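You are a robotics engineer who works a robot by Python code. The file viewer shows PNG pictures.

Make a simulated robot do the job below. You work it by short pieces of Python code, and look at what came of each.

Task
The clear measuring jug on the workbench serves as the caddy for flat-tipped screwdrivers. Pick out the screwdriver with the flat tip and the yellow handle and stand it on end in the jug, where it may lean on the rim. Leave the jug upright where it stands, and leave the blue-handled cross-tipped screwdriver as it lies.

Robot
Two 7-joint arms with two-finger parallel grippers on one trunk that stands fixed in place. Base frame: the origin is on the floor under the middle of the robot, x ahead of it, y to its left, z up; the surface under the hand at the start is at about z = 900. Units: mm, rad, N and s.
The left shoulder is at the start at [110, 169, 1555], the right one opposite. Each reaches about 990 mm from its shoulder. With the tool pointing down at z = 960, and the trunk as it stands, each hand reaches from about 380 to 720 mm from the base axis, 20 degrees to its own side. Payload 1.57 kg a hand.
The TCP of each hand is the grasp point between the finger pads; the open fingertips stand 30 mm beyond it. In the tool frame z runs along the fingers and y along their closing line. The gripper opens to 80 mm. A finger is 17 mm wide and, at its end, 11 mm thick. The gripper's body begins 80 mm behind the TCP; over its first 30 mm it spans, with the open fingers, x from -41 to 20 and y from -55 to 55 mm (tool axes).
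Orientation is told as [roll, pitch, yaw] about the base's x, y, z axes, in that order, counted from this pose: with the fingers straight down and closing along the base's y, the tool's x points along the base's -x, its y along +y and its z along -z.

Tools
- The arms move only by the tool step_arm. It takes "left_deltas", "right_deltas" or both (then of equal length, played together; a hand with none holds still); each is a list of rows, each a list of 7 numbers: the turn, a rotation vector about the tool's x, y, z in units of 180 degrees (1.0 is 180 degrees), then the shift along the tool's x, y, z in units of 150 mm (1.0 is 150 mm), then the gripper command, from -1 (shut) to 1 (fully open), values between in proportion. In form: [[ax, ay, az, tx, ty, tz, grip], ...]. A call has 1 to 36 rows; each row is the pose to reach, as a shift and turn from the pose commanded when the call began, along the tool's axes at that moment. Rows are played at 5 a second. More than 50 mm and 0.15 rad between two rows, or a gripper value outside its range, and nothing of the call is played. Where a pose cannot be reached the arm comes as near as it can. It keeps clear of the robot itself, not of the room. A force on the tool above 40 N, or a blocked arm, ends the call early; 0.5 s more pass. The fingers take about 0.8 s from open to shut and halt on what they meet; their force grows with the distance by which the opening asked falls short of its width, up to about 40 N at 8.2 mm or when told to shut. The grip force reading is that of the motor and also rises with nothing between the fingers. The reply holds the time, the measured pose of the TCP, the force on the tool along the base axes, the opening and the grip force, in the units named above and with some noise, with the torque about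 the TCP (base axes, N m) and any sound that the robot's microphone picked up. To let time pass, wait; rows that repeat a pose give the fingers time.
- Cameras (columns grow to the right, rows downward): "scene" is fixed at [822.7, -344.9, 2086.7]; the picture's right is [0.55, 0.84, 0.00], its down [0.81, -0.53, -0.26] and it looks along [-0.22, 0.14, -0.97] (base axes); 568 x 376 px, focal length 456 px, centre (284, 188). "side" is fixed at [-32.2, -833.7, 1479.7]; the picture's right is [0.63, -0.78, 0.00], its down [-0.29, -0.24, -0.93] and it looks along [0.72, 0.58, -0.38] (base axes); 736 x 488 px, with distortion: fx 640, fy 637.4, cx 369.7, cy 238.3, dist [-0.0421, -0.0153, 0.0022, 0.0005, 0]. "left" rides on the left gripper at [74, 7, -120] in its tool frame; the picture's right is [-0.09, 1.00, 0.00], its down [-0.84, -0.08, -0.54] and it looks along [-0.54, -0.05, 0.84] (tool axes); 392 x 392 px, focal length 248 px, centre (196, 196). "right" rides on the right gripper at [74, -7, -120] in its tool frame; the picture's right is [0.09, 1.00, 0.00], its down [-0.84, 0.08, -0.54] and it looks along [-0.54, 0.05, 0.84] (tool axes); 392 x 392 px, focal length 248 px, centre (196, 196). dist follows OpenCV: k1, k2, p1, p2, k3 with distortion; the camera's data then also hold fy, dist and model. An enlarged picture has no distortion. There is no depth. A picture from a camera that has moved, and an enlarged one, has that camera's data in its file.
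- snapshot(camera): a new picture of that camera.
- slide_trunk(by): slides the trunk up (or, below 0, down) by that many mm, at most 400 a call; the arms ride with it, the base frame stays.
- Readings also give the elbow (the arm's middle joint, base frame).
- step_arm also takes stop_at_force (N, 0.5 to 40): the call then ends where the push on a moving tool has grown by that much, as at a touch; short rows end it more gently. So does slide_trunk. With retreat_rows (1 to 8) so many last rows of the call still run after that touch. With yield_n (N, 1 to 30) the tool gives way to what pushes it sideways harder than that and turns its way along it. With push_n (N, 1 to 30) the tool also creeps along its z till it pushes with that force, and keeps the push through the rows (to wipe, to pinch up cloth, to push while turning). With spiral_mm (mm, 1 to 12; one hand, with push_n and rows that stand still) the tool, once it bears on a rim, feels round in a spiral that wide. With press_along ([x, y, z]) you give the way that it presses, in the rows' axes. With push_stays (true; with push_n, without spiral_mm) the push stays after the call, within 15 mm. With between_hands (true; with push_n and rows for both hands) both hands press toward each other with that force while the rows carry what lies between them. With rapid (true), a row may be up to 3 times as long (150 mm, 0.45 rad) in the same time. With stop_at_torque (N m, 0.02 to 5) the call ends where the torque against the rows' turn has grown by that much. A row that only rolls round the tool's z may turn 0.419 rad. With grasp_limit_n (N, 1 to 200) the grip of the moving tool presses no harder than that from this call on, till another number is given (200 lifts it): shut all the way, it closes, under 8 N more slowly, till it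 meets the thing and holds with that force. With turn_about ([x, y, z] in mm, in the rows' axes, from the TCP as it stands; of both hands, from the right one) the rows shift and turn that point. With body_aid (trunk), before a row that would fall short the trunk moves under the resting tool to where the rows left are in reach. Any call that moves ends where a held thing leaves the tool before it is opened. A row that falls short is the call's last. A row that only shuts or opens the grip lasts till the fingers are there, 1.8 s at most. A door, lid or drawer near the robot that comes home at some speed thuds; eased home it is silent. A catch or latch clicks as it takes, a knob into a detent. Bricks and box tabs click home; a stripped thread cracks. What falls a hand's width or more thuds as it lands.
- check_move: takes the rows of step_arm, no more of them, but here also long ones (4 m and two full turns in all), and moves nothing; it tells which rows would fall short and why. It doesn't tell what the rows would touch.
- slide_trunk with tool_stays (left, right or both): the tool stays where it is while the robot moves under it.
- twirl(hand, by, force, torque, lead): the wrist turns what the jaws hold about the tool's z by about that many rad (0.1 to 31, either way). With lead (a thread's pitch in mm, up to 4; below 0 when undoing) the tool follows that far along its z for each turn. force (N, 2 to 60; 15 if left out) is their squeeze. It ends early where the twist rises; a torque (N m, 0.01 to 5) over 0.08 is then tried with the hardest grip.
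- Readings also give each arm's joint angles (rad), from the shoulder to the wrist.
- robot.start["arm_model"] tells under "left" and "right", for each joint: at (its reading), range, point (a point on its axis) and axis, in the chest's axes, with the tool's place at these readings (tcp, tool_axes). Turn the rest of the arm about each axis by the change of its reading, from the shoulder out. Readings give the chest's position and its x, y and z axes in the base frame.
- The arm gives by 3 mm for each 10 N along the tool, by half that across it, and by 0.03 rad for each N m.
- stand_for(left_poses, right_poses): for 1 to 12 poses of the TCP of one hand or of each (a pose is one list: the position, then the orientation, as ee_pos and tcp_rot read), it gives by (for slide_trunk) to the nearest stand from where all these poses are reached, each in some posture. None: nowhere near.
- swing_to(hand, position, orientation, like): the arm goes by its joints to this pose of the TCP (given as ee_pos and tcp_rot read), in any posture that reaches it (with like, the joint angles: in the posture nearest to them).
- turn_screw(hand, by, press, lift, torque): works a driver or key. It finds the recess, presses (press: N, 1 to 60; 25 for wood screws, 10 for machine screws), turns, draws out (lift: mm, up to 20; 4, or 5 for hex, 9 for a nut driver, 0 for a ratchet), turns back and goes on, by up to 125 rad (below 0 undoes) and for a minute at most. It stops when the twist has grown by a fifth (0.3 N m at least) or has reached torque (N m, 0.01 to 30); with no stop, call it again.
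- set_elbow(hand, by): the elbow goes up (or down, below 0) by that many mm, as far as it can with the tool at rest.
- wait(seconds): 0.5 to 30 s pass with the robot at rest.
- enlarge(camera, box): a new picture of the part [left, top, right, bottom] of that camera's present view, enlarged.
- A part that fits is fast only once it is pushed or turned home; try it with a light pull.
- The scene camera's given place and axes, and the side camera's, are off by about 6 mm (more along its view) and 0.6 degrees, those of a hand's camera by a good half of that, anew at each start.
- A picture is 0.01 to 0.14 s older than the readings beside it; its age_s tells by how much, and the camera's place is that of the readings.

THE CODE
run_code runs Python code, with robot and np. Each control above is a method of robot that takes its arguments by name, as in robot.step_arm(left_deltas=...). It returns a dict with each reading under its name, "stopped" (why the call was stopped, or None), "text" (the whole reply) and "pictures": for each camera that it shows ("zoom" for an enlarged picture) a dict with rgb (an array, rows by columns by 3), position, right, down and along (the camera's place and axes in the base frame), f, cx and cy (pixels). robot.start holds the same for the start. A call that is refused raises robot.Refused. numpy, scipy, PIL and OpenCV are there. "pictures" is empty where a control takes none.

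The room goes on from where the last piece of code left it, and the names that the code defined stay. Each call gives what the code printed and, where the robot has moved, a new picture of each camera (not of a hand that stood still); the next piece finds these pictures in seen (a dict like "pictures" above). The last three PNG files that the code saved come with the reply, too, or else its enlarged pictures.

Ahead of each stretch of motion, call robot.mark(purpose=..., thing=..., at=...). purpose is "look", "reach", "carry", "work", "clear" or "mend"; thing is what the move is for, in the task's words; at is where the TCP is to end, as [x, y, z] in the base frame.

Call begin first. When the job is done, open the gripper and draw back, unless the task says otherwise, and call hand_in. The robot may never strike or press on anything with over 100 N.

Request:
begin()

```text
The code runs in /workdir/runs/start0.
time: 0.0
left_ee_pos: [660.6, 335.5, 1232.8]
left_tcp_rot: [0.001, -0.001, 0.0]
left_contact_force: [-0.4, 0.3, 0.9]
left_torque: [0.02, 0.05, 0.01]
left_gripper_width: 80.2
left_finger_force: 0.1
left_joint angles: [0.991, 0.599, -0.454, 0.054, 0.188, -0.641, -0.03]
left_elbow: [463.8, 329.5, 1473.5]
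right_ee_pos: [433.3, -566.9, 1287.6]
right_tcp_rot: [0.0, 0.003, -0.002]
right_contact_force: [0.0, -0.5, -0.6]
right_torque: [0.0, 0.0, 0.05]
right_gripper_width: 80.2
right_finger_force: 0.0
right_joint angles: [-0.148, 0.653, 0.635, 0.103, -0.424, -0.689, -1.309]
right_elbow: [378.3, -379.2, 1506.5]
trunk travel left (down, up): [-868.0, 22.0]
chest position: [4.7, -0.8, 1468.6]
chest axes: [[1.0, 0.0, -0.003], [0.0, 1.0, 0.0001], [0.003, -0.0001, 1.0]]
at 0 s; pictures: scene, right, left, side
```

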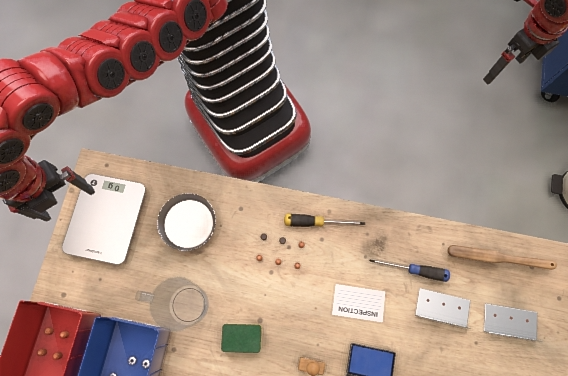

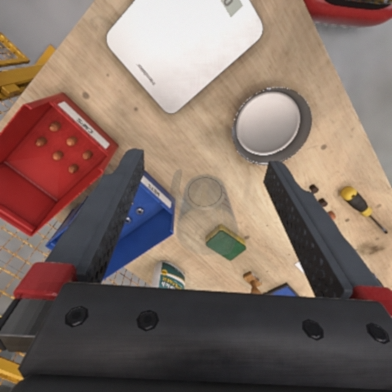

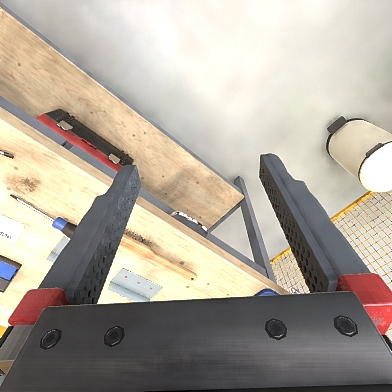

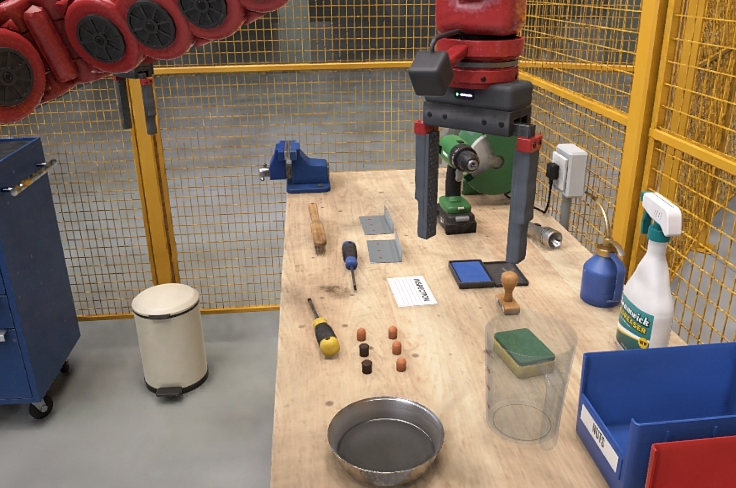

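```python
import numpy as np, cv2
from PIL import Image
print(robot.start.keys())
for k,v in robot.start['pictures'].items():
    print(k,{a:b for a,b in v.items() if a!='rgb'})
print(robot.start['arm_model'])
z1=robot.enlarge(camera='scene',box=[275,190,375,250])
z2=robot.enlarge(camera='scene',box=[125,260,225,345])
z3=robot.enlarge(camera='side',box=[280,280,370,370])
for z in (z1,z2,z3): print({a:b for a,b in z['pictures']['zoom'].items() if a!='rgb'}, z['pictures']['zoom']['rgb'].shape)
```

```text
dict_keys(['stopped', 'text', 'time', 'left_ee_pos', 'left_tcp_rot', 'left_contact_force', 'left_torque', 'left_gripper_width', 'left_finger_force', 'left_joint angles', 'left_elbow', 'right_ee_pos', 'right_tcp_rot', 'right_contact_force', 'right_torque', 'right_gripper_width', 'right_finger_force', 'right_joint angles', 'right_elbow', 'trunk travel left (down, up)', 'chest position', 'chest axes', 'pictures', 'arm_model'])
scene {'position': array([ 822.7, -344.9, 2086.7]), 'right': array([0.5479, 0.8365, 0.    ]), 'down': array([ 0.8074, -0.5289, -0.2614]), 'along': array([-0.2187,  0.1432, -0.9652]), 'f': 455.8, 'cx': 284.0, 'cy': 188.0, 'age_s': 0.072}
right {'position': array([ 360. , -573.6, 1408.5]), 'right': array([-0.0912,  0.9958,  0.0016]), 'down': array([0.8382, 0.076 , 0.5402]), 'along': array([ 0.5378,  0.0506, -0.8416]), 'f': 248.2, 'cx': 196.0, 'cy': 196.0, 'age_s': 0.089}
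left {'position': array([ 586.8,  343.8, 1354. ]), 'right': array([ 9.110e-02,  9.959e-01, -5.000e-04]), 'down': array([ 0.8369, -0.0762,  0.5421]), 'along': array([ 0.5397, -0.0497, -0.8404]), 'f': 248.2, 'cx': 196.0, 'cy': 196.0, 'age_s': 0.08}
side {'position': array([ -32.2, -833.7, 1479.7]), 'right': array([ 0.6317, -0.7752,  0.    ]), 'down': array([-0.2939, -0.2395, -0.9253]), 'along': array([ 0.7173,  0.5845, -0.3791]), 'f': 640.0, 'cx': 369.7, 'cy': 238.3, 'fy': 637.4, 'dist': array([-0.0421, -0.0153,  0.0022,  0.0005,  0.    ]), 'model': 'radial', 'age_s': 0.067}
{'left': {'at': [0.99065, 0.59847, -0.45361, 0.05498, 0.18919, -0.64054, -0.02932], 'range': [[-2.46091, 2.46091], [-0.41888, 0.64577], [-0.62832, 0.62832], [-0.29671, 0.64577], [-2.86234, 2.86234], [-0.68068, 0.68068], [-3.00197, 3.00197]], 'point': [[105.3, 169.6, 85.9], [152.9, 241.5, -67.6], [232.4, 316.9, -43.0], [456.3, 329.4, 7.6], [510.2, 331.0, 27.7], [651.2, 335.1, -15.3], [651.6, 335.1, -75.3]], 'axis': [[-0.003, 0.0001, 1.0], [2.5091, -1.6445, 0.0079], [-0.2502, -0.3725, 1.949], [0.3782, -3.92, -0.7005], [-0.9366, -0.0279, -0.3494], [0.0882, -2.9987, 0.0033], [-0.0062, 0.0009, 1.0]], 'slides': [False, False, False, False, False, False, False], 'tcp': [652.6, 334.9, -230.3], 'tool_axes': [[-1.0, 0.0, -0.0062], [0.0, 1.0, -0.0009], [0.0062, -0.0009, -1.0]]}, 'right': {'at': [-0.14853, 0.65328, 0.63478, 0.10315, -0.42359, -0.68871, -1.309], 'range': [[-2.46091, 2.46091], [-0.41888, 0.64577], [-0.62832, 0.62832], [-0.29671, 0.64577], [-2.86234, 2.86234], [-0.68068, 0.68068], [-3.00197, 3.00197]], 'point': [[105.3, -169.1, 85.9], [195.3, -155.8, -59.6], [295.3, -175.3, -19.9], [375.3, -381.6, 38.5], [388.3, -430.6, 65.8], [424.9, -566.8, 36.2], [425.1, -566.8, -23.8]], 'axis': [[0.003, -0.0001,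 -1.0], [0.4437, -2.967, 0.0018], [0.7557, 0.1119, -1.8483], [-3.3156, -1.697, -1.4584], [0.2263, -0.8504, 0.4749], [-2.8977, -0.7766, -0.0096], [0.003, 0.001, -1.0]], 'slides': [False, False, False, False, False, False, False], 'tcp': [425.6, -566.6, -178.8], 'tool_axes': [[-1.0, 0.0, -0.003], [0.0, 1.0, 0.001], [0.003, 0.001, -1.0]]}}
{'position': array([ 822.7, -344.9, 2086.7]), 'right': array([0.5479, 0.8365, 0.    ]), 'down': array([ 0.8074, -0.5289, -0.2614]), 'along': array([-0.2187,  0.1432, -0.9652]), 'f': 2588.8, 'cx': 51.1, 'cy': 6.2, 'age_s': 0.072} (376, 568, 3)
{'position': array([ 822.7, -344.9, 2086.7]), 'right': array([0.5479, 0.8365, 0.    ]), 'down': array([ 0.8074, -0.5289, -0.2614]), 'along': array([-0.2187,  0.1432, -0.9652]), 'f': 2016.1, 'cx': 766.2, 'cy': -318.5, 'age_s': 0.072} (376, 568, 3)
{'position': array([ -32.2, -833.7, 1479.7]), 'right': array([ 0.6317, -0.7752,  0.    ]), 'down': array([-0.2939, -0.2395, -0.9253]), 'along': array([ 0.7173,  0.5845, -0.3791]), 'f': 3436.6, 'cx': 608.4, 'cy': -224.8, 'age_s': 0.067} (486, 736, 3)
at 0 s; pictures: 002_zoom.png, 003_zoom.png, 004_zoom.png
```

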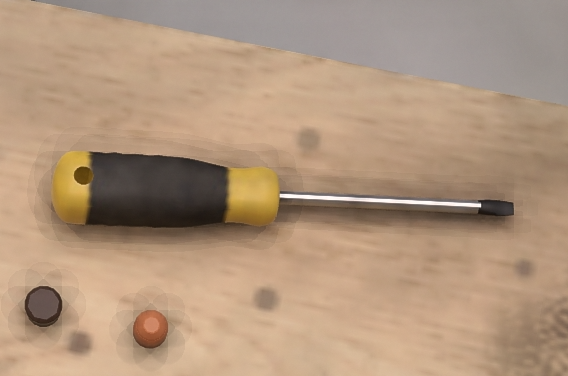

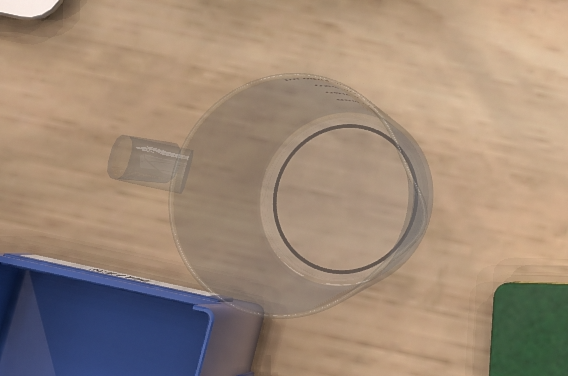

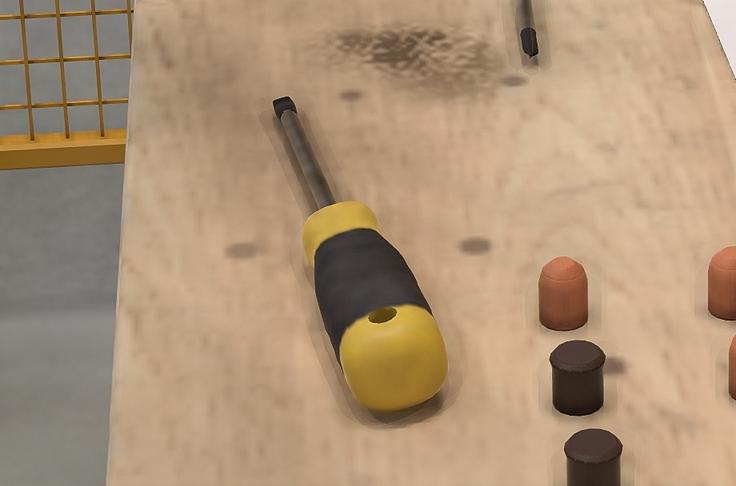

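```python
z4=robot.enlarge(camera='side',box=[450,300,620,460])
z5=robot.enlarge(camera='right',box=[155,155,255,255])
z6=robot.enlarge(camera='right',box=[322,170,392,240])
for z in (z4,z5,z6): print({a:b for a,b in z['pictures']['zoom'].items() if a!='rgb'}, z['pictures']['zoom']['rgb'].shape)
```

```text
{'position': array([ -32.2, -833.7, 1479.7]), 'right': array([ 0.6317, -0.7752,  0.    ]), 'down': array([-0.2939, -0.2395, -0.9253]), 'along': array([ 0.7173,  0.5845, -0.3791]), 'f': 1912.2, 'cx': -130.2, 'cy': -185.1, 'age_s': 0.067} (486, 736, 3)
{'position': array([ 360. , -573.6, 1408.5]), 'right': array([-0.0912,  0.9958,  0.0016]), 'down': array([0.8382, 0.076 , 0.5402]), 'along': array([ 0.5378,  0.0506, -0.8416]), 'f': 972.9, 'cx': 160.7, 'cy': 160.7, 'age_s': 0.089} (392, 392, 3)
{'position': array([ 360. , -573.6, 1408.5]), 'right': array([-0.0912,  0.9958,  0.0016]), 'down': array([0.8382, 0.076 , 0.5402]), 'along': array([ 0.5378,  0.0506, -0.8416]), 'f': 1389.9, 'cx': -705.6, 'cy': 145.6, 'age_s': 0.089} (392, 392, 3)
at 0 s; pictures: 005_zoom.png, 006_zoom.png, 007_zoom.png
```

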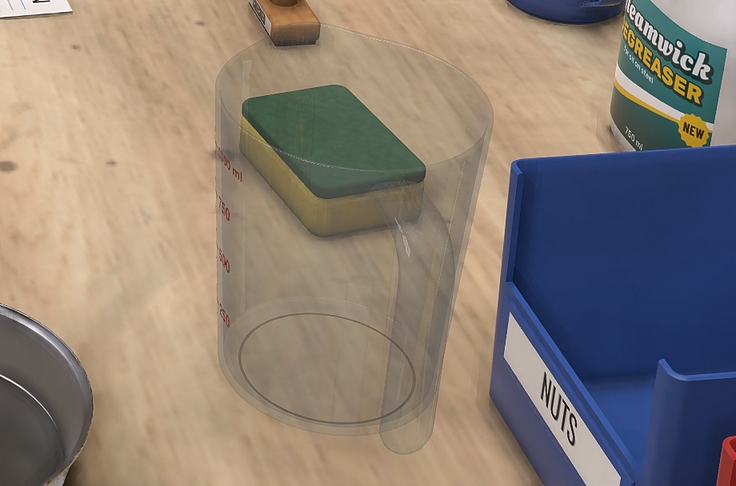

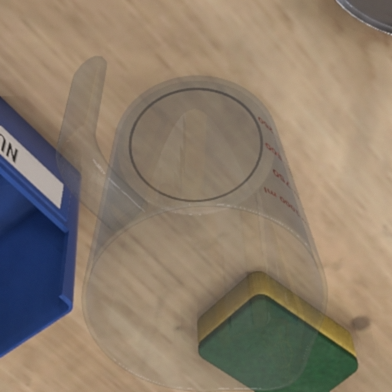

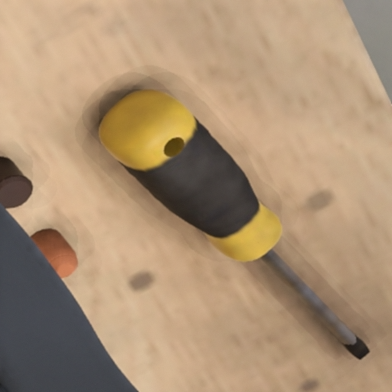

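```python
def cam(z): return z['pictures']['zoom']
def ray(c,u,v):
    if 'dist' in c and c.get('dist') is not None:
        K=np.array([[c['f'],0,c['cx']],[0,c.get('fy',c['f']),c['cy']],[0,0,1]])
        p=cv2.undistortPoints(np.array([[[u,v]]],float),K,np.array(c['dist'],float))[0,0]
        x,y=p
    else:
        x=(u-c['cx'])/c['f']; y=(v-c['cy'])/c.get('fy',c['f'])
    d=np.array(c['along'])+x*np.array(c['right'])+y*np.array(c['down'])
    return np.array(c['position'],float), d/np.linalg.norm(d)
def onz(c,u,v,z):
    o,d=ray(c,u,v); return o+d*(z-o[2])/d[2]
def tri(*obs):
    A=np.zeros((3,3));b=np.zeros(3);R=[]
    for c,u,v in obs:
        o,d=ray(c,u,v);M=np.eye(3)-np.outer(d,d);A+=M;b+=M@o;R.append((o,M))
    p=np.linalg.solve(A,b)
    return p.round(1),[round(float(np.linalg.norm(M@(p-o))),1) for o,M in R]
def proj(c,p):
    q=np.array(p,float)-c['position']
    x=q@c['right']/(q@c['along']);y=q@c['down']/(q@c['along'])
    if c.get('dist') is not None:
        k1,k2,p1,p2,k3=c['dist'];r2=x*x+y*y;g=1+k1*r2+k2*r2*r2
        x,y=x*g+2*p1*x*y+p2*(r2+2*x*x), y*g+p1*(r2+2*y*y)+2*p2*x*y
    return np.array([c['cx']+c['f']*x,c['cy']+c.get('fy',c['f'])*y])
c1,c2,c3,c4,c5,c6=[cam(z) for z in (z1,z2,z3,z4,z5,z6)]
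print('tip',tri((c1,513,208),(c3,283,99),(c6,364,354)))
print('hole',tri((c1,83,175),(c3,382,315),(c6,174,147)))
print('shaft root',tri((c1,279,198),(c3,329,212),(c6,266,252)))
print('knot1',tri((c1,308,138),(c3,241,250),(c6,319,200)))
print('knot2',tri((c1,265,298),(c3,475,245),(c6,140,281)))
print('knot3',tri((c1,524,268),(c3,350,95),(c6,311,385)))
print('jug ring',tri((c2,346,199),(c4,327,368),(c5,196,144)))
for nm,p in dict(tip=((c1,513,208),(c3,283,99),(c6,364,354)),knot1=((c1,308,138),(c3,241,250),(c6,319,200)),ring=((c2,346,199),(c4,327,368),(c5,196,144))).items():
    print(nm,[onz(*o,903).round(1) for o in p])
```

```text
tip (array([750.6, -39.8, 905.4]), [4.6, 6.8, 10.5])
hole (array([ 632.3, -199.7,  931.1]), [5.9, 5.7, 10.4])
shaft root (array([ 687.3, -127.2,  918.2]), [7.8, 6.2, 11.3])
knot1 (array([670.6, -98.8, 900.3]), [5.1, 6.2, 10.2])
knot2 (array([ 722. , -158. ,  900.2]), [5.2, 5.7, 10.0])
knot3 (array([775.6, -50.1, 900.3]), [5.4, 6.5, 10.7])
jug ring (array([ 676.6, -531.4,  894.3]), [6.3, 3.6, 9.7])
tip [array([753. , -43.2, 903. ]), array([746.7, -47.9, 903. ]), array([754.9, -22.2, 903. ])]
knot1 [array([ 673.6, -103.8,  903. ]), array([ 660.8, -112.1,  903. ]), array([670.6, -87.6, 903. ])]
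ring [array([ 678.6, -536.3,  903. ]), array([ 666.3, -539.5,  903. ]), array([ 669. , -522.8,  903. ])]
at 0 s; pictures: none, as the robot has not moved
```

```python
za=robot.enlarge(camera='side',box=[400,200,560,306])
zb=robot.enlarge(camera='scene',box=[0,150,120,230])
zc=robot.enlarge(camera='scene',box=[460,30,550,90])
ca,cb,cc=cam(za),cam(zb),cam(zc)
from scipy.spatial.transform import Rotation as Rot
R0=np.diag([-1.,1,-1])
def Rof(rpy): return Rot.from_euler('xyz',rpy).as_matrix()@R0
def rpyof(R): return Rot.from_matrix(R@R0.T).as_euler('xyz')
S=robot.start
for h in ('right','left'):
    p=np.array(S[h+'_ee_pos']);R=Rof(S[h+'_tcp_rot'])
    for sy in(-1,1):
        q=p+R@np.array([0,sy*45.5,30])
        print(h,sy,q.round(1),[proj(c,q).round(1) for c in (ca,cb,cc)],proj(S['pictures']['side'],q).round(1),proj(S['pictures'][h],q).round(1))
```

```text
right -1 [ 433.1 -612.4 1257.6] [array([515.7, 260.4]), array([229.3, 289. ]), array([-2574.9,  1137.3])] [512.6 256.7] [127.2 161. ]
right 1 [ 433.3 -521.4 1257.6] [array([116.2, 146.9]), array([435.8, 167.8]), array([-2299.6,   975.7])] [425.1 231.8] [262.1 172.4]
left -1 [ 660.6  290.  1202.8] [array([-1139.3,  -324.7]), array([2302.1, -336.6]), array([188.8, 303.1])] [151.1 129.7] [127.6 172.4]
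left 1 [ 660.6  381.  1202.8] [array([-1255.4,  -353. ]), array([2453.8, -433.8]), array([391. , 173.5])] [126.2 123.8] [262.  161.4]
at 0 s; pictures: 008_zoom.png, 009_zoom.png, 010_zoom.png
```

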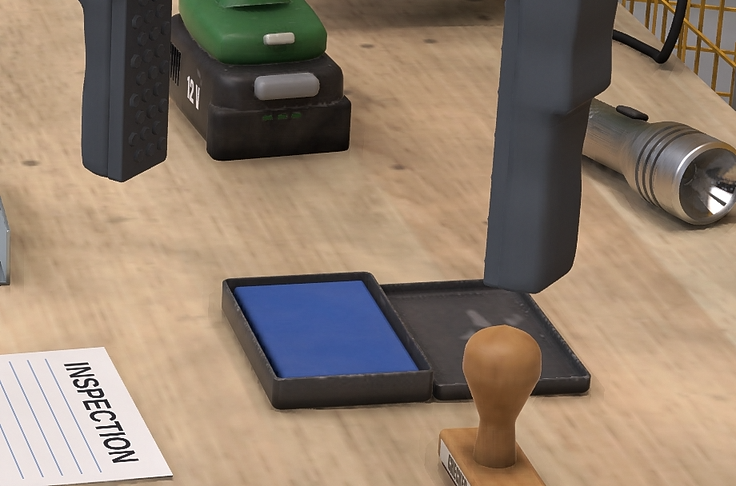

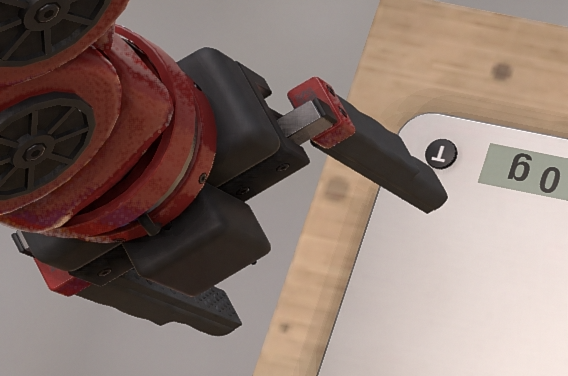

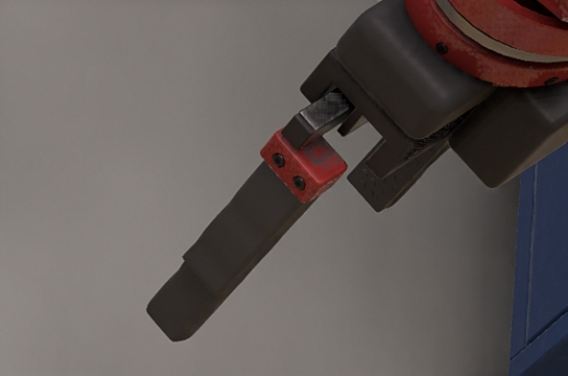

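```python
from scipy.optimize import least_squares
def corr(c,e):
    # e: 3 shift (cam axes), 3 rot (cam axes)
    M=np.array([c['right'],c['down'],c['along']]).T
    U,_,Vt=np.linalg.svd(M);M=U@Vt
    M2=M@Rot.from_rotvec(e[3:]).as_matrix()
    d=dict(c);d['position']=np.array(c['position'])+M@e[:3]
    d['right'],d['down'],d['along']=M2.T
    return d
grp={'scene':0,'side':1,'right':2}
pts={
 'tip':[('scene',c1,513,208),('side',c3,283,99),('right',c6,364,354)],
 'hole':[('scene',c1,83,175),('side',c3,382,315),('right',c6,174,147)],
 'k1':[('scene',c1,308,138),('side',c3,241,250),('right',c6,319,200)],
 'k2':[('scene',c1,265,298),('side',c3,475,245),('right',c6,140,281)],
 'k3':[('scene',c1,524,268),('side',c3,350,95),('right',c6,311,385)],
 'ring':[('scene',c2,346,199),('side',c4,327,367),('right',c5,196,144)],
}
def ft(h,sy): return np.array(S[h+'_ee_pos'])+Rof(S[h+'_tcp_rot'])@np.array([0,sy*45.5,30])
known=[('side',ca,ft('right',1),125,171),('side',ca,ft('right',-1),529,281),
       ('scene',cb,ft('right',1),431,198),('scene',cb,ft('right',-1),225,320),
       ('scene',cc,ft('left',-1),172,322),('scene',cc,ft('left',1),372,192)]
def BA(pts,known,table=('k1','k2','k3')):
    names=list(pts)
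    x0=np.concatenate([np.zeros(18),[900.]]+[tri(*[(c,u,v) for g,c,u,v in pts[n]])[0] for n in names])
    sig=np.array([4,4,7,.007,.007,.007]*2+[2.2,2.2,3.5,.004,.004,.004])
    def res(x):
        E=x[:18].reshape(3,6);r=list(x[:18]/sig)+[(x[18]-900)/5]
        for i,n in enumerate(names):
            P=x[19+3*i:22+3*i]
            for g,c,u,v in pts[n]:
                r+=list((proj(corr(c,E[grp[g]]),P)-[u,v])/2.0)
            if n in table: r.append((P[2]-x[18])/.2)
        for g,c,P,u,v in known:
            r+=list((proj(corr(c,E[grp[g]]),P)-[u,v])/5.0)
        return np.array(r)
    o=least_squares(res,x0,x_scale=np.concatenate([sig,np.ones(len(x0)-18)]))
    return o.x[:18].reshape(3,6),o.x[18],{n:o.x[19+3*i:22+3*i] for i,n in enumerate(names)},o
E,zt,P,o=BA(pts,known)
np.set_printoptions(suppress=True,precision=3)
print(E,zt,P,o.cost,np.abs(o.fun).max())
C1,C2=corr(c1,E[0]),corr(c2,E[0]);C3,C4=corr(c3,E[1]),corr(c4,E[1]);C5,C6=corr(c5,E[2]),corr(c6,E[2])
# rim fit
rim={0:(C2,[(170,200),(180,152),(215,103),(290,73),(335,82),(175,250),(215,297),(270,316),(320,310)]),
     1:(C4,[(216,90),(240,135),(290,161),(350,171),(420,168),(470,150),(493,115),(470,78),(420,50),(350,30)]),
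     2:(C5,[(84,295),(100,245),(140,215),(195,204),(260,215),(310,250),(327,295),(110,350),(160,382)])}
def rr(x):
    return np.array([np.hypot(*(onz(c,u,v,x[2])[:2]-x[:2]))-x[3] for c,L in rim.values() for u,v in L])
o2=least_squares(rr,[675,-530,1045,57],loss='soft_l1');print(o2.x,o2.fun.round(1))
for c,L in ((C2,[(274,200),(346,125),(418,198),(343,272)]),(C2,[(260,203),(340,286),(345,113),(433,200)]),(C5,[(130,145),(263,145),(196,88),(196,201)])):
    print([np.hypot(*(onz(c,u,v,P['ring'][2])[:2]-P['ring'][:2])).round(1) for u,v in L])
for nm,u,v,z in (('butt',52,187,917),('root',279,198,915),('w1a',95,152,917),('w1b',93,224,917),('w2a',160,156,917),('w2b',158,227,917),('w3a',228,168,917),('w3b',226,223,917),('black',43,305,920),('orange',150,328,915)):
    print(nm,onz(C1,u,v,z).round(1))
```

```text
[[ 0.385 -3.798 -1.167  0.005  0.002  0.007]
 [ 0.959 -2.615  2.279  0.004 -0.005  0.01 ]
 [-2.81  -0.389 -0.495  0.    -0.005 -0.002]] 904.5785790162907 {'tip': array([748.086, -37.804, 909.577]), 'hole': array([ 629.234, -197.65 ,  935.541]), 'k1': array([667.902, -96.648, 904.575]), 'k2': array([ 718.623, -156.257,  904.592]), 'k3': array([772.765, -48.21 , 904.576]), 'ring': array([ 669.347, -529.426,  903.44 ])} 7.643983827403042 1.3991427783769201
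[ 669.178 -529.199 1048.117   59.238] [-0.2 -0.1  0.2 -0.2 -1.1  1.9  0.6 -0.1 -0.  -0.8  2.4  3.2  0.7 -0.7
 -0.5  0.6  0.2  0.2  4.5 -1.7  0.4  0.5 -1.  -1.5 -0.4  0.9 -3.4 -1.2]
[np.float64(41.0), np.float64(41.2), np.float64(41.0), np.float64(40.0)]
[np.float64(48.9), np.float64(47.6), np.float64(48.0), np.float64(49.6)]
[np.float64(39.3), np.float64(41.9), np.float64(39.6), np.float64(41.6)]
butt [ 622.8 -210.4  917. ]
root [ 684.8 -126.   915. ]
w1a [ 620.1 -184.7  917. ]
w1b [ 647.6 -204.3  917. ]
w2a [ 638.3 -160.8  917. ]
w2b [ 665.3 -180.3  917. ]
w3a [ 660.4 -137.8  917. ]
w3b [ 681.1 -153.3  917. ]
black [ 666.4 -244.4  920. ]
orange [ 701.5 -209.3  915. ]
at 0 s; pictures: none, as the robot has not moved
```

```python
def rows_from(p0,Rc,poses):
    out=[]
    for p,R,g in poses:
        rv=Rot.from_matrix(Rc.T@R).as_rotvec()/np.pi
        t=Rc.T@(np.array(p)-p0)/150
        out.append([*map(float,rv),*map(float,t),float(g)])
    return out
d2r=np.pi/180
butt=np.array([622.8,-210.4,918.5]);tip=np.array([748.1,-37.8,914.])
s=np.array([np.cos(54*d2r),np.sin(54*d2r),0])
J=np.array([669.2,-529.3,904.])
p0=np.array(S['right_ee_pos']);Rc=Rof(S['right_tcp_rot'])
def grasp_pose(a,back=33,off=19):
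    R=Rof([0,-a*d2r,54*d2r]);c=butt+s*back
    return c-R[:,2]*off,R
def place_pose(a,b,psi,off=19,Lg=180,tipoff=0):
    R=Rof([0,(90-a-b)*d2r,psi*d2r])
    h=np.array([np.cos(psi*d2r),np.sin(psi*d2r),0])
    sd=h*np.sin(b*d2r)+np.array([0,0,-np.cos(b*d2r)])
    c=J+h*tipoff-sd*Lg
    return c-R[:,2]*off,R
for a in (25,35,45):
    pg,Rg=grasp_pose(a)
    print('a',a,pg.round(0),robot.stand_for(right_poses=[[*pg,*rpyof(Rg)]])['text'])
    for psi in (54,90,120):
        pp,Rp=place_pose(a,15,psi); pu,Ru=place_pose(a,0,psi);pu=pu+[0,0,175]
        print('  psi',psi,pp.round(0),robot.stand_for(right_poses=[[*pg,*rpyof(Rg)],[*pp,*rpyof(Rp)],[*pu,*rpyof(Ru)]])['text'])
        print('     ',robot.check_move(right_deltas=rows_from(p0,Rc,[(pg+[0,0,100],Rg,.4),(pg,Rg,.4),(pg+[0,0,150],Rg,.4),(pu,Ru,.4),(pp,Rp,.4)]))['text'])
```

```text
a 25 [ 637. -190.  936.] by: -100.0
  psi 54 [ 650. -555. 1090.] by: None
      right hand would fall short: row 1, 2, 3, 4, 5 (row 1: joint 2, 3, 6 at its end (1 is at the shoulder); short by 495.0 mm and 1.03 rad; no clear posture reaches the last pose from here; it does with the tool turned by [-0.192, -0.279, 0.401] rad about the base axes; with body_aid the robot looks for a place from which the rows are in reach)
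  psi 90 [ 669. -561. 1090.] by: -200.0
      right hand would fall short: row 1, 2, 3, 4 (row 1: joint 2, 3, 6 at its end (1 is at the shoulder); short by 495.0 mm and 1.03 rad; another posture of the arm reaches the last pose; with body_aid the robot looks for a place from which the rows are in reach)
  psi 120 [ 685. -557. 1090.] by: -100.0
      right hand would fall short: row 1, 2, 3, 4 (row 1: joint 2, 3, 6 at its end (1 is at the shoulder); short by 495.0 mm and 1.03 rad; another posture of the arm reaches the last pose; with body_aid the robot looks for a place from which the rows are in reach)
a 35 [ 636. -193.  934.] by: -100.0
  psi 54 [ 649. -557. 1092.] by: None
      right hand would fall short: row 1, 2, 3, 4, 5 (row 1: joint 2, 3, 6 at its end (1 is at the shoulder); short by 495.0 mm and 1.1 rad; no clear posture reaches the last pose from here; it does with the tool turned by [-0.227, -0.332, 0.332] rad about the base axes; with body_aid the robot looks for a place from which the rows are in reach)
  psi 90 [ 669. -564. 1092.] by: -200.0
      right hand would fall short: row 1, 2, 3, 4 (row 1: joint 2, 3, 6 at its end (1 is at the shoulder); short by 495.0 mm and 1.1 rad; another posture of the arm reaches the last pose; with body_aid the robot looks for a place from which the rows are in reach)
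  psi 120 [ 686. -559. 1092.] by: -100.0
      right hand would fall short: row 1, 2, 3, 4 (row 1: joint 2, 3, 6 at its end (1 is at the shoulder); short by 495.0 mm and 1.1 rad; another posture of the arm reaches the last pose; with body_aid the robot looks for a place from which the rows are in reach)
a 45 [ 634. -195.  932.] by: -100.0
  psi 54 [ 647. -559. 1094.] by: None
      right hand would fall short: row 1, 2, 3, 4, 5 (row 1: joint 2, 3, 6 at its end (1 is at the shoulder); short by 493.0 mm and 1.204 rad; no clear posture reaches the last pose from here; it does with the tool turned by [-0.262, -0.367, 0.262] rad about the base axes; with body_aid the robot looks for a place from which the rows are in reach)
  psi 90 [ 669. -566. 1094.] by: None
      right hand would fall short: row 1, 2, 3, 4, 5 (row 1: joint 2, 3, 6 at its end (1 is at the shoulder); short by 493.0 mm and 1.204 rad; the last pose is in reach with the trunk moved by -100.0 mm; with body_aid the robot looks for a place from which the rows are in reach)
  psi 120 [ 688. -561. 1094.] by: -200.0
      right hand would fall short: row 1, 2, 3, 4 (row 1: joint 2, 3, 6 at its end (1 is at the shoulder); short by 493.0 mm and 1.204 rad; another posture of the arm reaches the last pose; with body_aid the robot looks for a place from which the rows are in reach)
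at 0 s; pictures: scene, side
```

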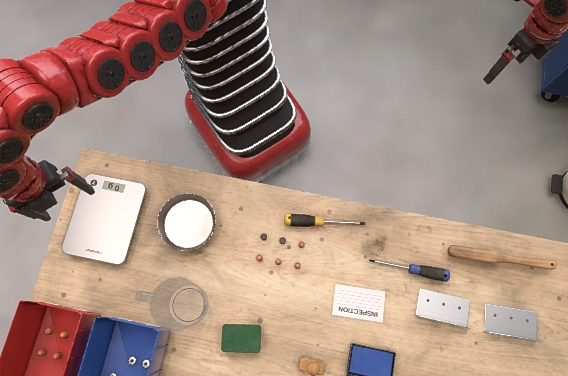

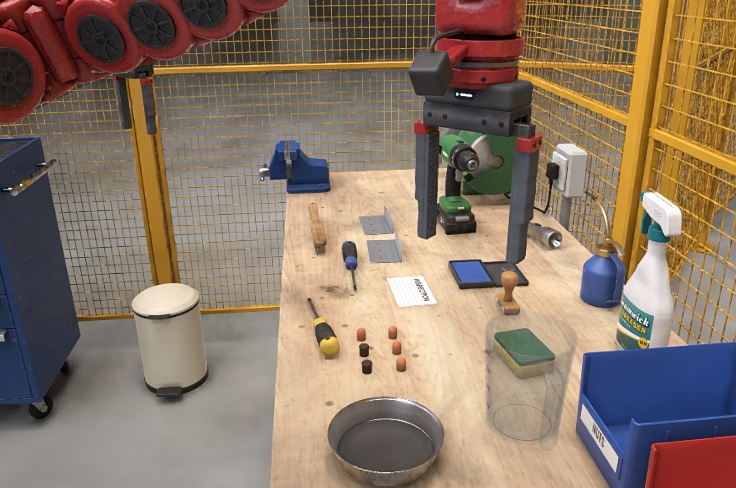

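```python
AM=S['arm_model']
chest0=np.array(S['chest position']);CA=np.array(S['chest axes']).T
def FK(q,h='right',dz=0,full=False):
    m=AM[h];R=np.eye(3);t=np.zeros(3);pts_=[]
    for i in range(7):
        ax=np.array(m['axis'][i]);pt=np.array(m['point'][i])
        pts_.append(R@pt+t)
        Ri=cv2.Rodrigues(ax*(q[i]-m['at'][i]))[0]
        t=R@(pt-Ri@pt)+t;R=R@Ri
    p=R@np.array(m['tcp'])+t;Rt=R@np.array(m['tool_axes']).T
    c=chest0+[0,0,dz]
    if full: return CA@p+c,CA@Rt,[CA@x+c for x in pts_]
    return CA@p+c,CA@Rt
q0=np.array(S['right_joint angles'])
print(FK(q0))
lo,hi=np.array(AM['right']['range']).T
gear=np.array([np.linalg.norm(a) for a in AM['right']['axis']])
def IK(p,R,qs,dz=0,h='right',w=0.0,margin=0.0):
    lo,hi=np.array(AM[h]['range']).T
    l,u=lo+margin/gear,hi-margin/gear
    def r(q):
        pp,RR=FK(q,h,dz)
        return np.concatenate([pp-p,300*cv2.Rodrigues(R.T@RR)[0].ravel(),(w+1e-3)*(q-qs)*gear])
    o=least_squares(r,np.clip(qs,l+1e-4,u-1e-4),bounds=(l,u),max_nfev=60)
    return o.x,np.linalg.norm(o.fun[:6])
def best(p,R,dz,n=14,h='right',seed=0):
    lo,hi=np.array(AM[h]['range']).T
    rng=np.random.default_rng(seed);out=[]
    for k in range(n):
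        q,e=IK(p,R,lo+(hi-lo)*rng.uniform(.15,.85,7),dz,h,margin=.08)
        if e<2: out.append(q)
    return out
import time
t=time.time()
pg,Rg=grasp_pose(35)
for dz in (-100,-200,-300):
    print('dz',dz)
    for q in best(pg,Rg,dz,10): print('  ',q.round(2),FK(q,dz=dz,full=True)[2][3].round(0))
print(time.time()-t)
```

```text
(array([ 429.115, -567.323, 1288.155]), array([[-1.   ,  0.001, -0.002],
       [ 0.001,  1.   ,  0.002],
       [ 0.002,  0.002, -1.   ]]))
dz -100
   [ 0.84  0.4  -0.39 -0.03  0.35 -0.3  -1.27] [ 436. -348. 1243.]
   [-0.52  0.1   0.41  0.21 -1.78  0.34  1.98] [ 382. -242. 1071.]
   [-0.42  0.12  0.35  0.23 -1.93  0.36  2.01] [ 384. -244. 1061.]
   [-0.19  0.15  0.2   0.24 -2.24  0.39  2.04] [ 391. -240. 1045.]
   [-0.34  0.14  0.59  0.3   1.55 -0.49 -0.93] [ 380. -333. 1148.]
   [ 0.74  0.17 -0.44  0.36 -0.18 -0.64 -1.33] [ 382. -228. 1109.]
   [ 0.83  0.17 -0.49  0.33 -0.25 -0.61 -1.34] [ 381. -236. 1124.]
   [ 0.74  0.42 -0.31 -0.08  0.52 -0.27 -1.44] [ 454. -351. 1256.]
   [-0.14  0.17  0.45  0.37  1.32 -0.53 -0.77] [ 379. -345. 1112.]
dz -200
   [ 0.96  0.5  -0.49 -0.05  0.5  -0.33 -1.14] [ 421. -347. 1227.]
   [-0.39  0.16  0.41  0.29 -1.96  0.45  2.27] [ 411. -263.  998.]
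   [-0.36  0.17  0.39  0.29 -2.    0.46  2.27] [ 413. -261.  995.]
   [-0.05  0.22  0.13  0.31 -2.44  0.51  2.24] [ 434. -243.  978.]
   [-0.2   0.22  0.59  0.39  1.58 -0.58 -0.6 ] [ 388. -362. 1078.]
   [ 0.95  0.5  -0.48 -0.06  0.53 -0.33 -1.16] [ 423. -346. 1229.]
   [-0.08  0.24  0.48  0.42  1.46 -0.61 -0.51] [ 396. -367. 1055.]
dz -300
   [-0.54  0.21  0.58  0.27 -1.76  0.51  2.32] [ 435. -256.  972.]
   [-0.35  0.26  0.41  0.31 -2.03  0.56  2.4 ] [ 459. -256.  953.]
   [-0.05  0.31  0.13  0.33 -2.43  0.61  2.4 ] [ 484. -244.  943.]
   [ 1.13  0.56 -0.59  0.04  0.56 -0.45 -0.89] [ 387. -345. 1162.]
   [ 1.13  0.56 -0.59  0.04  0.56 -0.45 -0.89] [ 387. -345. 1162.]
   [ 1.12  0.56 -0.58  0.03  0.59 -0.44 -0.91] [ 388. -345. 1167.]
1.712404489517212
at 0 s; pictures: none, as the robot has not moved
```

```python
from scipy.spatial.transform import Slerp
def lin(A,B,n):
    sl=Slerp([0,1],Rot.from_matrix([A[1],B[1]]))
    return [(A[0]+(B[0]-A[0])*k/n,sl(k/n).as_matrix()) for k in range(1,n+1)]
def track(path,q,dz,h='right',w=3):
    Q=[];Er=[]
    for p,R in path:
        q,e=IK(p,R,q,dz,h,w=w);Q.append(q);Er.append(e)
    return np.array(Q),np.array(Er)
def marg(Q): return np.minimum(Q-lo,hi-Q)*gear
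t=time.time()
for dz in (-100,-170):
  for a in (20,35):
    pg,Rg=grasp_pose(a)
    pre=(pg-Rg[:,2]*100,Rg)
    A=(p0+[0,0,dz],Rc)
    Q,Er=track(lin(A,pre,14)+lin(pre,(pg,Rg),4),q0,dz)
    print('dz',dz,'a',a,'reach err',Er.max().round(1),Q[-1].round(2),marg(Q)[-1].round(2))
    for psi in (90,110,130,150):
        pp,Rp=place_pose(a,15,psi); pu,Ru=place_pose(a,10,psi);pu=pu+[0,0,175]
        up=(pg+[0,0,80],Rg)
        path=lin((pg,Rg),up,2)+lin(up,(pu,Ru),16)+lin((pu,Ru),(pp,Rp),5)
        Q2,E2=track(path,Q[-1],dz)
        print('    psi',psi,E2.max().round(1),Q2[17].round(2),Q2[-1].round(2),marg(Q2).min(0).round(2))
print(time.time()-t)
```

```text
dz -100 a 20 reach err 41.3 [-0.37  0.48  0.43 -0.14  0.57 -0.31 -1.78] [2.09 0.51 0.39 0.62 2.29 1.1  1.22]
    psi 90 0.2 [-0.    0.58  0.1  -0.01 -1.06 -0.49 -1.78] [ 0.14  0.44  0.03  0.07 -0.93 -0.48 -1.72] [2.07 0.05 0.34 0.53 1.8  0.5  1.23]
    psi 110 0.2 [-0.39  0.63  0.41 -0.05 -1.11 -0.32 -2.07] [-0.2   0.48  0.32 -0.02 -0.83 -0.27 -1.9 ] [1.98 0.   0.34 0.53 1.75 0.73 0.94]
    psi 130 0.7 [ 1.09  0.64 -0.56 -0.01 -0.56 -0.36 -2.05] [ 0.98  0.45 -0.5  -0.01 -1.11 -0.31 -1.84] [1.37 0.   0.13 0.47 1.75 0.69 0.95]
    psi 150 0.6 [ 1.33  0.63 -0.58  0.04 -0.16 -0.31 -2.62] [ 1.15  0.45 -0.51  0.02 -0.7  -0.23 -2.5 ] [1.13 0.   0.02 0.36 2.17 0.78 0.38]
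dz -100 a 35 reach err 43.9 [-0.11  0.45  0.37 -0.23  1.09 -0.29 -2.44] [2.35 0.57 0.52 0.29 1.77 1.17 0.56]
    psi 90 3.8 [ 0.21  0.56  0.01  0.11 -0.8  -0.61 -2.13] [ 0.24  0.45  0.03  0.13 -0.65 -0.54 -2.  ] [2.12 0.   0.52 0.14 1.88 0.22 0.62]
    psi 110 0.3 [ 0.6   0.64 -0.23 -0.01 -0.53 -0.49 -2.1 ] [ 0.58  0.51 -0.2   0.02 -0.64 -0.42 -2.01] [1.83 0.   0.52 0.14 1.88 0.52 0.62]
    psi 130 0.3 [ 0.93  0.65 -0.38  0.03 -0.26 -0.45 -2.41] [ 0.84  0.5  -0.33  0.03 -0.51 -0.38 -2.36] [1.53 0.   0.47 0.14 1.88 0.58 0.59]
    psi 150 0.4 [ 1.1   0.64 -0.4   0.05  0.05 -0.42 -2.85] [ 0.96  0.5  -0.34  0.05 -0.22 -0.34 -2.86] [1.36 0.   0.41 0.14 1.88 0.68 0.14]
dz -170 a 20 reach err 50.2 [-0.6   0.54  0.59 -0.11  0.32 -0.39 -1.66] [1.86 0.3  0.07 0.74 2.54 0.89 1.34]
    psi 90 5.7 [ 0.11  0.58  0.01  0.09 -1.05 -0.57 -2.09] [-0.06  0.49  0.18  0.07 -0.87 -0.48 -1.89] [1.71 0.   0.   0.74 1.81 0.19 0.91]
    psi 110 7.0 [-0.42  0.64  0.43  0.07 -0.91 -0.41 -2.53] [-0.36  0.51  0.45  0.04 -0.62 -0.33 -2.31] [1.68 0.   0.   0.74 1.95 0.29 0.48]
    psi 130 28.3 [-0.5   0.65  0.54  0.12 -0.55 -0.38 -3.  ] [-0.37  0.57  0.56 -0.01 -0.26 -0.22 -2.96] [1.66 0.   0.   0.74 2.27 0.33 0.  ]
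    psi 150 84.7 [ 1.33  0.65 -0.54  0.12 -0.05 -0.41 -2.72] [ 1.23  0.5  -0.55  0.07 -0.46 -0.3  -2.67] [1.13 0.   0.   0.74 2.4  0.36 0.  ]
dz -170 a 35 reach err 55.4 [-0.06  0.53  0.35 -0.26  0.89 -0.27 -2.3 ] [2.4  0.34 0.55 0.16 1.97 1.24 0.7 ]
    psi 90 19.7 [ 0.21  0.61 -0.    0.11 -0.82 -0.63 -2.21] [ 0.24  0.5   0.03  0.13 -0.67 -0.58 -2.07] [1.71 0.   0.59 0.1  2.04 0.   0.79]
    psi 110 0.7 [ 0.56  0.64 -0.19  0.08 -0.54 -0.58 -2.32] [ 0.7   0.53 -0.27  0.07 -0.59 -0.5  -2.14] [1.66 0.   0.53 0.1  2.09 0.14 0.68]
    psi 130 0.6 [ 0.89  0.65 -0.33  0.11 -0.25 -0.56 -2.56] [ 0.92  0.52 -0.38  0.09 -0.44 -0.47 -2.48] [1.51 0.   0.47 0.1  2.09 0.21 0.45]
    psi 150 0.5 [ 1.04  0.64 -0.34  0.13  0.06 -0.53 -2.89] [ 1.03  0.52 -0.39  0.11 -0.18 -0.44 -2.9 ] [1.39 0.   0.41 0.1  2.09 0.31 0.11]
15.97257924079895
at 0 s; pictures: none, as the robot has not moved
```

```python
def bez(P,t):
    P=[np.array(x,float) for x in P]
    while len(P)>1: P=[a*(1-t)+b*t for a,b in zip(P[:-1],P[1:])]
    return P[0]
def sm(t): t=np.clip(t,0,1); return t*t*(3-2*t)
def reach_path(pA,RA,pre,n=10,bulge=(70,0,-90),r0=0.1):
    sl=Slerp([0,1],Rot.from_matrix([RA,pre[1]]))
    mid=(pA+pre[0])/2+np.array(bulge)
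    return [(bez([pA,mid,pre[0]],k/n),sl(np.clip((k/n-r0)/(1-r0),0,1)).as_matrix()) for k in range(1,n+1)]
def chk(path,dz,p0=p0,Rc=Rc):
    return robot.check_move(right_deltas=rows_from(p0,Rc,[(p-[0,0,dz],R,.4) for p,R in path]))['text']
for dz in (0,-50,-80,-110):
  for a in (20,30):
    pg,Rg=grasp_pose(a)
    pre=(pg-Rg[:,2]*90,Rg)
    path=reach_path(p0+[0,0,dz],Rc,pre)+lin(pre,(pg,Rg),2)
    print('dz',dz,'a',a,chk(path,dz)[:230])
    for psi in (100,120):
        pp,Rp=place_pose(a,15,psi); pu,Ru=place_pose(a,15,psi);pu=pu+[0,0,170]
        up=(pg+[0,0,80],Rg)
        path2=path+lin((pg,Rg),up,2)+lin(up,(pu,Ru),12)+lin((pu,Ru),(pp,Rp),4)
        print('      psi',psi,chk(path2,dz)[:230])
```

```text
dz 0 a 20 right hand would fall short: row 1, 2, 3, 4, 5, 6, 7, 8, 9, 10, 11, 12 (row 1: joint 2, 3, 6 at its end (1 is at the shoulder); short by 60.0 mm and 0.0 rad; another posture of the arm reaches the last pose; with body_aid the robo
      psi 100 right hand would fall short: row 1, 2, 3, 4, 5, 6, 7, 8, 9, 10, 11, 12, 13, 14, 15, 16, 17, 18, 19, 20 (row 1: joint 2, 3, 6 at its end (1 is at the shoulder); short by 60.0 mm and 0.0 rad; another posture of the arm reaches the l
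      psi 120 right hand would fall short: row 1, 2, 3, 4, 5, 6, 7, 8, 9, 10, 11, 12, 13, 14, 15, 16, 17, 18, 19, 20, 21 (row 1: joint 2, 3, 6 at its end (1 is at the shoulder); short by 60.0 mm and 0.0 rad; another posture of the arm reaches t
dz 0 a 30 right hand would fall short: row 1, 2, 3, 4, 5, 6, 7, 8, 9, 10, 11, 12 (row 1: joint 2, 3, 6 at its end (1 is at the shoulder); short by 59.0 mm and 0.0 rad; another posture of the arm reaches the last pose; with body_aid the robo
      psi 100 right hand would fall short: row 1, 2, 3, 4, 5, 6, 7, 8, 9, 10, 11, 12, 13, 14, 15, 16, 17, 18, 19, 20 (row 1: joint 2, 3, 6 at its end (1 is at the shoulder); short by 59.0 mm and 0.0 rad; another posture of the arm reaches the l
      psi 120 right hand would fall short: row 1, 2, 3, 4, 5, 6, 7, 8, 9, 10, 11, 12, 13, 14, 15, 16, 17, 18, 19, 20, 21 (row 1: joint 2, 3, 6 at its end (1 is at the shoulder); short by 59.0 mm and 0.0 rad; another posture of the arm reaches t
dz -50 a 20 right hand would fall short: row 1, 2, 3, 4, 5, 6, 7, 8, 9, 10, 11, 12 (row 1: joint 2, 3, 6 at its end (1 is at the shoulder); short by 57.0 mm and 0.0 rad; another posture of the arm reaches the last pose; with body_aid the robo
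      psi 100 right hand would fall short: row 1, 2, 3, 4, 5, 6, 7, 8, 9, 10, 11, 12, 13, 14, 15, 16, 17, 18, 19, 20 (row 1: joint 2, 3, 6 at its end (1 is at the shoulder); short by 57.0 mm and 0.0 rad; another posture of the arm reaches the l
      psi 120 right hand would fall short: row 1, 2, 3, 4, 5, 6, 7, 8, 9, 10, 11, 12, 13, 14, 15, 16, 17, 18, 19, 20, 21 (row 1: joint 2, 3, 6 at its end (1 is at the shoulder); short by 57.0 mm and 0.0 rad; another posture of the arm reaches t
dz -50 a 30 right hand would fall short: row 1, 2, 3, 4, 5, 6, 7, 8, 9, 10, 11, 12 (row 1: joint 2, 3, 6 at its end (1 is at the shoulder); short by 56.0 mm and 0.0 rad; another posture of the arm reaches the last pose; with body_aid the robo
      psi 100 right hand would fall short: row 1, 2, 3, 4, 5, 6, 7, 8, 9, 10, 11, 12, 13, 14, 15, 16, 17, 18, 19, 20 (row 1: joint 2, 3, 6 at its end (1 is at the shoulder); short by 56.0 mm and 0.0 rad; another posture of the arm reaches the l
      psi 120 right hand would fall short: row 1, 2, 3, 4, 5, 6, 7, 8, 9, 10, 11, 12, 13, 14, 15, 16, 17, 18, 19, 20, 21 (row 1: joint 2, 3, 6 at its end (1 is at the shoulder); short by 56.0 mm and 0.0 rad; another posture of the arm reaches t
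dz -80 a 20 right hand would fall short: row 1, 2, 3, 4, 5, 6, 7, 8, 9, 10, 11, 12 (row 1: joint 2, 3, 6 at its end (1 is at the shoulder); short by 53.0 mm and 0.0 rad; another posture of the arm reaches the last pose; with body_aid the robo
      psi 100 right hand would fall short: row 1, 2, 3, 4, 5, 6, 7, 8, 9, 10, 11, 12, 13, 14, 15, 16, 17, 18, 19 (row 1: joint 2, 3, 6 at its end (1 is at the shoulder); short by 53.0 mm and 0.0 rad; another posture of the arm reaches the last 
      psi 120 right hand would fall short: row 1, 2, 3, 4, 5, 6, 7, 8, 9, 10, 11, 12, 13, 14, 15, 16, 17, 18, 19, 20 (row 1: joint 2, 3, 6 at its end (1 is at the shoulder); short by 53.0 mm and 0.0 rad; another posture of the arm reaches the l
dz -80 a 30 right hand would fall short: row 1, 2, 3, 4, 5, 6, 7, 8, 9, 10, 11, 12 (row 1: joint 2, 3, 6 at its end (1 is at the shoulder); short by 53.0 mm and 0.0 rad; another posture of the arm reaches the last pose; with body_aid the robo
      psi 100 right hand would fall short: row 1, 2, 3, 4, 5, 6, 7, 8, 9, 10, 11, 12, 13, 14, 15, 16, 17, 18, 19, 20 (row 1: joint 2, 3, 6 at its end (1 is at the shoulder); short by 53.0 mm and 0.0 rad; another posture of the arm reaches the l
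      psi 120 right hand would fall short: row 1, 2, 3, 4, 5, 6, 7, 8, 9, 10, 11, 12, 13, 14, 15, 16, 17, 18, 19, 20 (row 1: joint 2, 3, 6 at its end (1 is at the shoulder); short by 53.0 mm and 0.0 rad; another posture of the arm reaches the l
dz -110 a 20 right hand would fall short: row 1, 2, 3, 4, 5, 6, 7, 8, 9, 10, 11, 12 (row 1: joint 2, 3, 6 at its end (1 is at the shoulder); short by 52.0 mm and 0.0 rad; another posture of the arm reaches the last pose; with body_aid the robo
      psi 100 right hand would fall short: row 1, 2, 3, 4, 5, 6, 7, 8, 9, 10, 11, 12, 13, 14, 15, 16, 17, 18, 19 (row 1: joint 2, 3, 6 at its end (1 is at the shoulder); short by 52.0 mm and 0.0 rad; another posture of the arm reaches the last 
      psi 120 right hand would fall short: row 1, 2, 3, 4, 5, 6, 7, 8, 9, 10, 11, 12, 13, 14, 15, 16, 17, 18, 19, 20 (row 1: joint 2, 3, 6 at its end (1 is at the shoulder); short by 52.0 mm and 0.0 rad; another posture of the arm reaches the l
dz -110 a 30 right hand would fall short: row 1, 2, 3, 4, 5, 6, 7, 8, 9, 10, 11, 12 (row 1: joint 2, 3, 6 at its end (1 is at the shoulder); short by 51.0 mm and 0.0 rad; another posture of the arm reaches the last pose; with body_aid the robo
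      psi 100 right hand would fall short: row 1, 2, 3, 4, 5, 6, 7, 8, 9, 10, 11, 12, 13, 14, 15, 16, 17, 18, 19 (row 1: joint 2, 3, 6 at its end (1 is at the shoulder); short by 51.0 mm and 0.0 rad; another posture of the arm reaches the last 
      psi 120 right hand would fall short: row 1, 2, 3, 4, 5, 6, 7, 8, 9, 10, 11, 12, 13, 14, 15, 16, 17, 18, 19, 20 (row 1: joint 2, 3, 6 at its end (1 is at the shoulder); short by 51.0 mm and 0.0 rad; another posture of the arm reaches the l
at 0 s; pictures: scene, side
```

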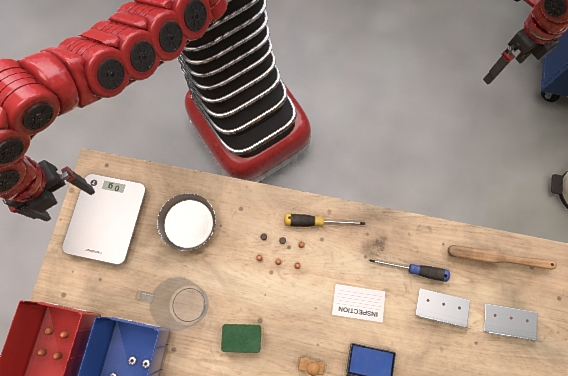

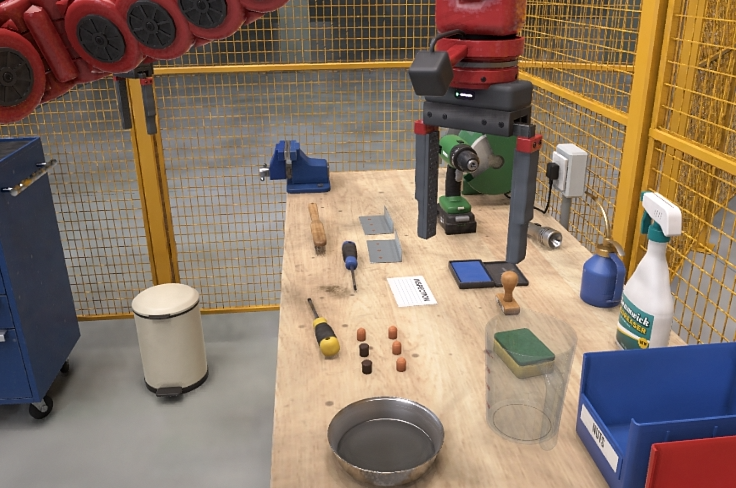

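```python
for d in ([0,0,0],[0,0,-5],[0,0,-30],[20,-20,0],[20,-20,-20],[30,0,-20],[20,20,-30],[0,0,-120],[0,0,20]):
    print(d,robot.check_move(right_deltas=rows_from(p0,Rc,[(p0+d,Rc,1)]))['text'][:260])
for rv in ([.1,0,0],[-.1,0,0],[0,.1,0],[0,-.1,0],[0,0,.1]):
    print(rv,robot.check_move(right_deltas=rows_from(p0,Rc,[(p0+[0,0,-20],Rot.from_rotvec(rv).as_matrix()@Rc,1)]))['text'][:260])
```

```text
[0, 0, 0] every row is in reach
[0, 0, -5] every row is in reach
[0, 0, -30] right hand would fall short: row 1 (row 1: joint 2, 3, 6 at its end (1 is at the shoulder); short by 27.0 mm and 0.0 rad; no clear posture reaches the last pose from here; it does with the tool turned by [0.0, 0.262, 0.0] rad about the base axes; with body_aid
[20, -20, 0] every row is in reach
[20, -20, -20] every row is in reach
[30, 0, -20] every row is in reach
[20, 20, -30] right hand would fall short: row 1 (row 1: joint 2, 3, 6 at its end (1 is at the shoulder); short by 37.0 mm and 0.0 rad; no clear posture reaches the last pose from here; it does with the tool turned by [0.0, 0.262, 0.0] rad about the base axes; with body_aid
[0, 0, -120] right hand would fall short: row 1 (row 1: joint 2, 3, 6 at its end (1 is at the shoulder); short by 117.0 mm and 0.0 rad; no clear posture reaches the last pose from here; it does with the tool turned by [0.0, 0.262, 0.0] rad about the base axes; with body_ai
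[0, 0, 20] right hand would fall short: row 1 (row 1: joint 2, 3, 6 at its end (1 is at the shoulder); short by 20.0 mm and 0.0 rad; no clear posture reaches the last pose from here; it does with the tool turned by [-0.192, 0.192, 0.0] rad about the base axes; with body_
[0.1, 0, 0] every row is in reach
[-0.1, 0, 0] right hand would fall short: row 1 (row 1: joint 2, 3, 6 at its end (1 is at the shoulder); short by 19.0 mm and 0.087 rad; no clear posture reaches the last pose from here; it does with the tool turned by [0.0, 0.262, -0.017] rad about the base axes; with bod
[0, 0.1, 0] every row is in reach
[0, -0.1, 0] right hand would fall short: row 1 (row 1: joint 2, 3, 6 at its end (1 is at the shoulder); short by 20.0 mm and 0.105 rad; no clear posture reaches the last pose from here; it does with the tool turned by [0.0, 0.262, 0.0] rad about the base axes; with body_a
[0, 0, 0.1] right hand would fall short: row 1 (row 1: joint 2, 3, 6 at its end (1 is at the shoulder); short by 17.0 mm and 0.07 rad; no clear posture reaches the last pose from here; it does with the tool turned by [-0.017, 0.262, 0.0] rad about the base axes; with body
at 0 s; pictures: scene, side
```

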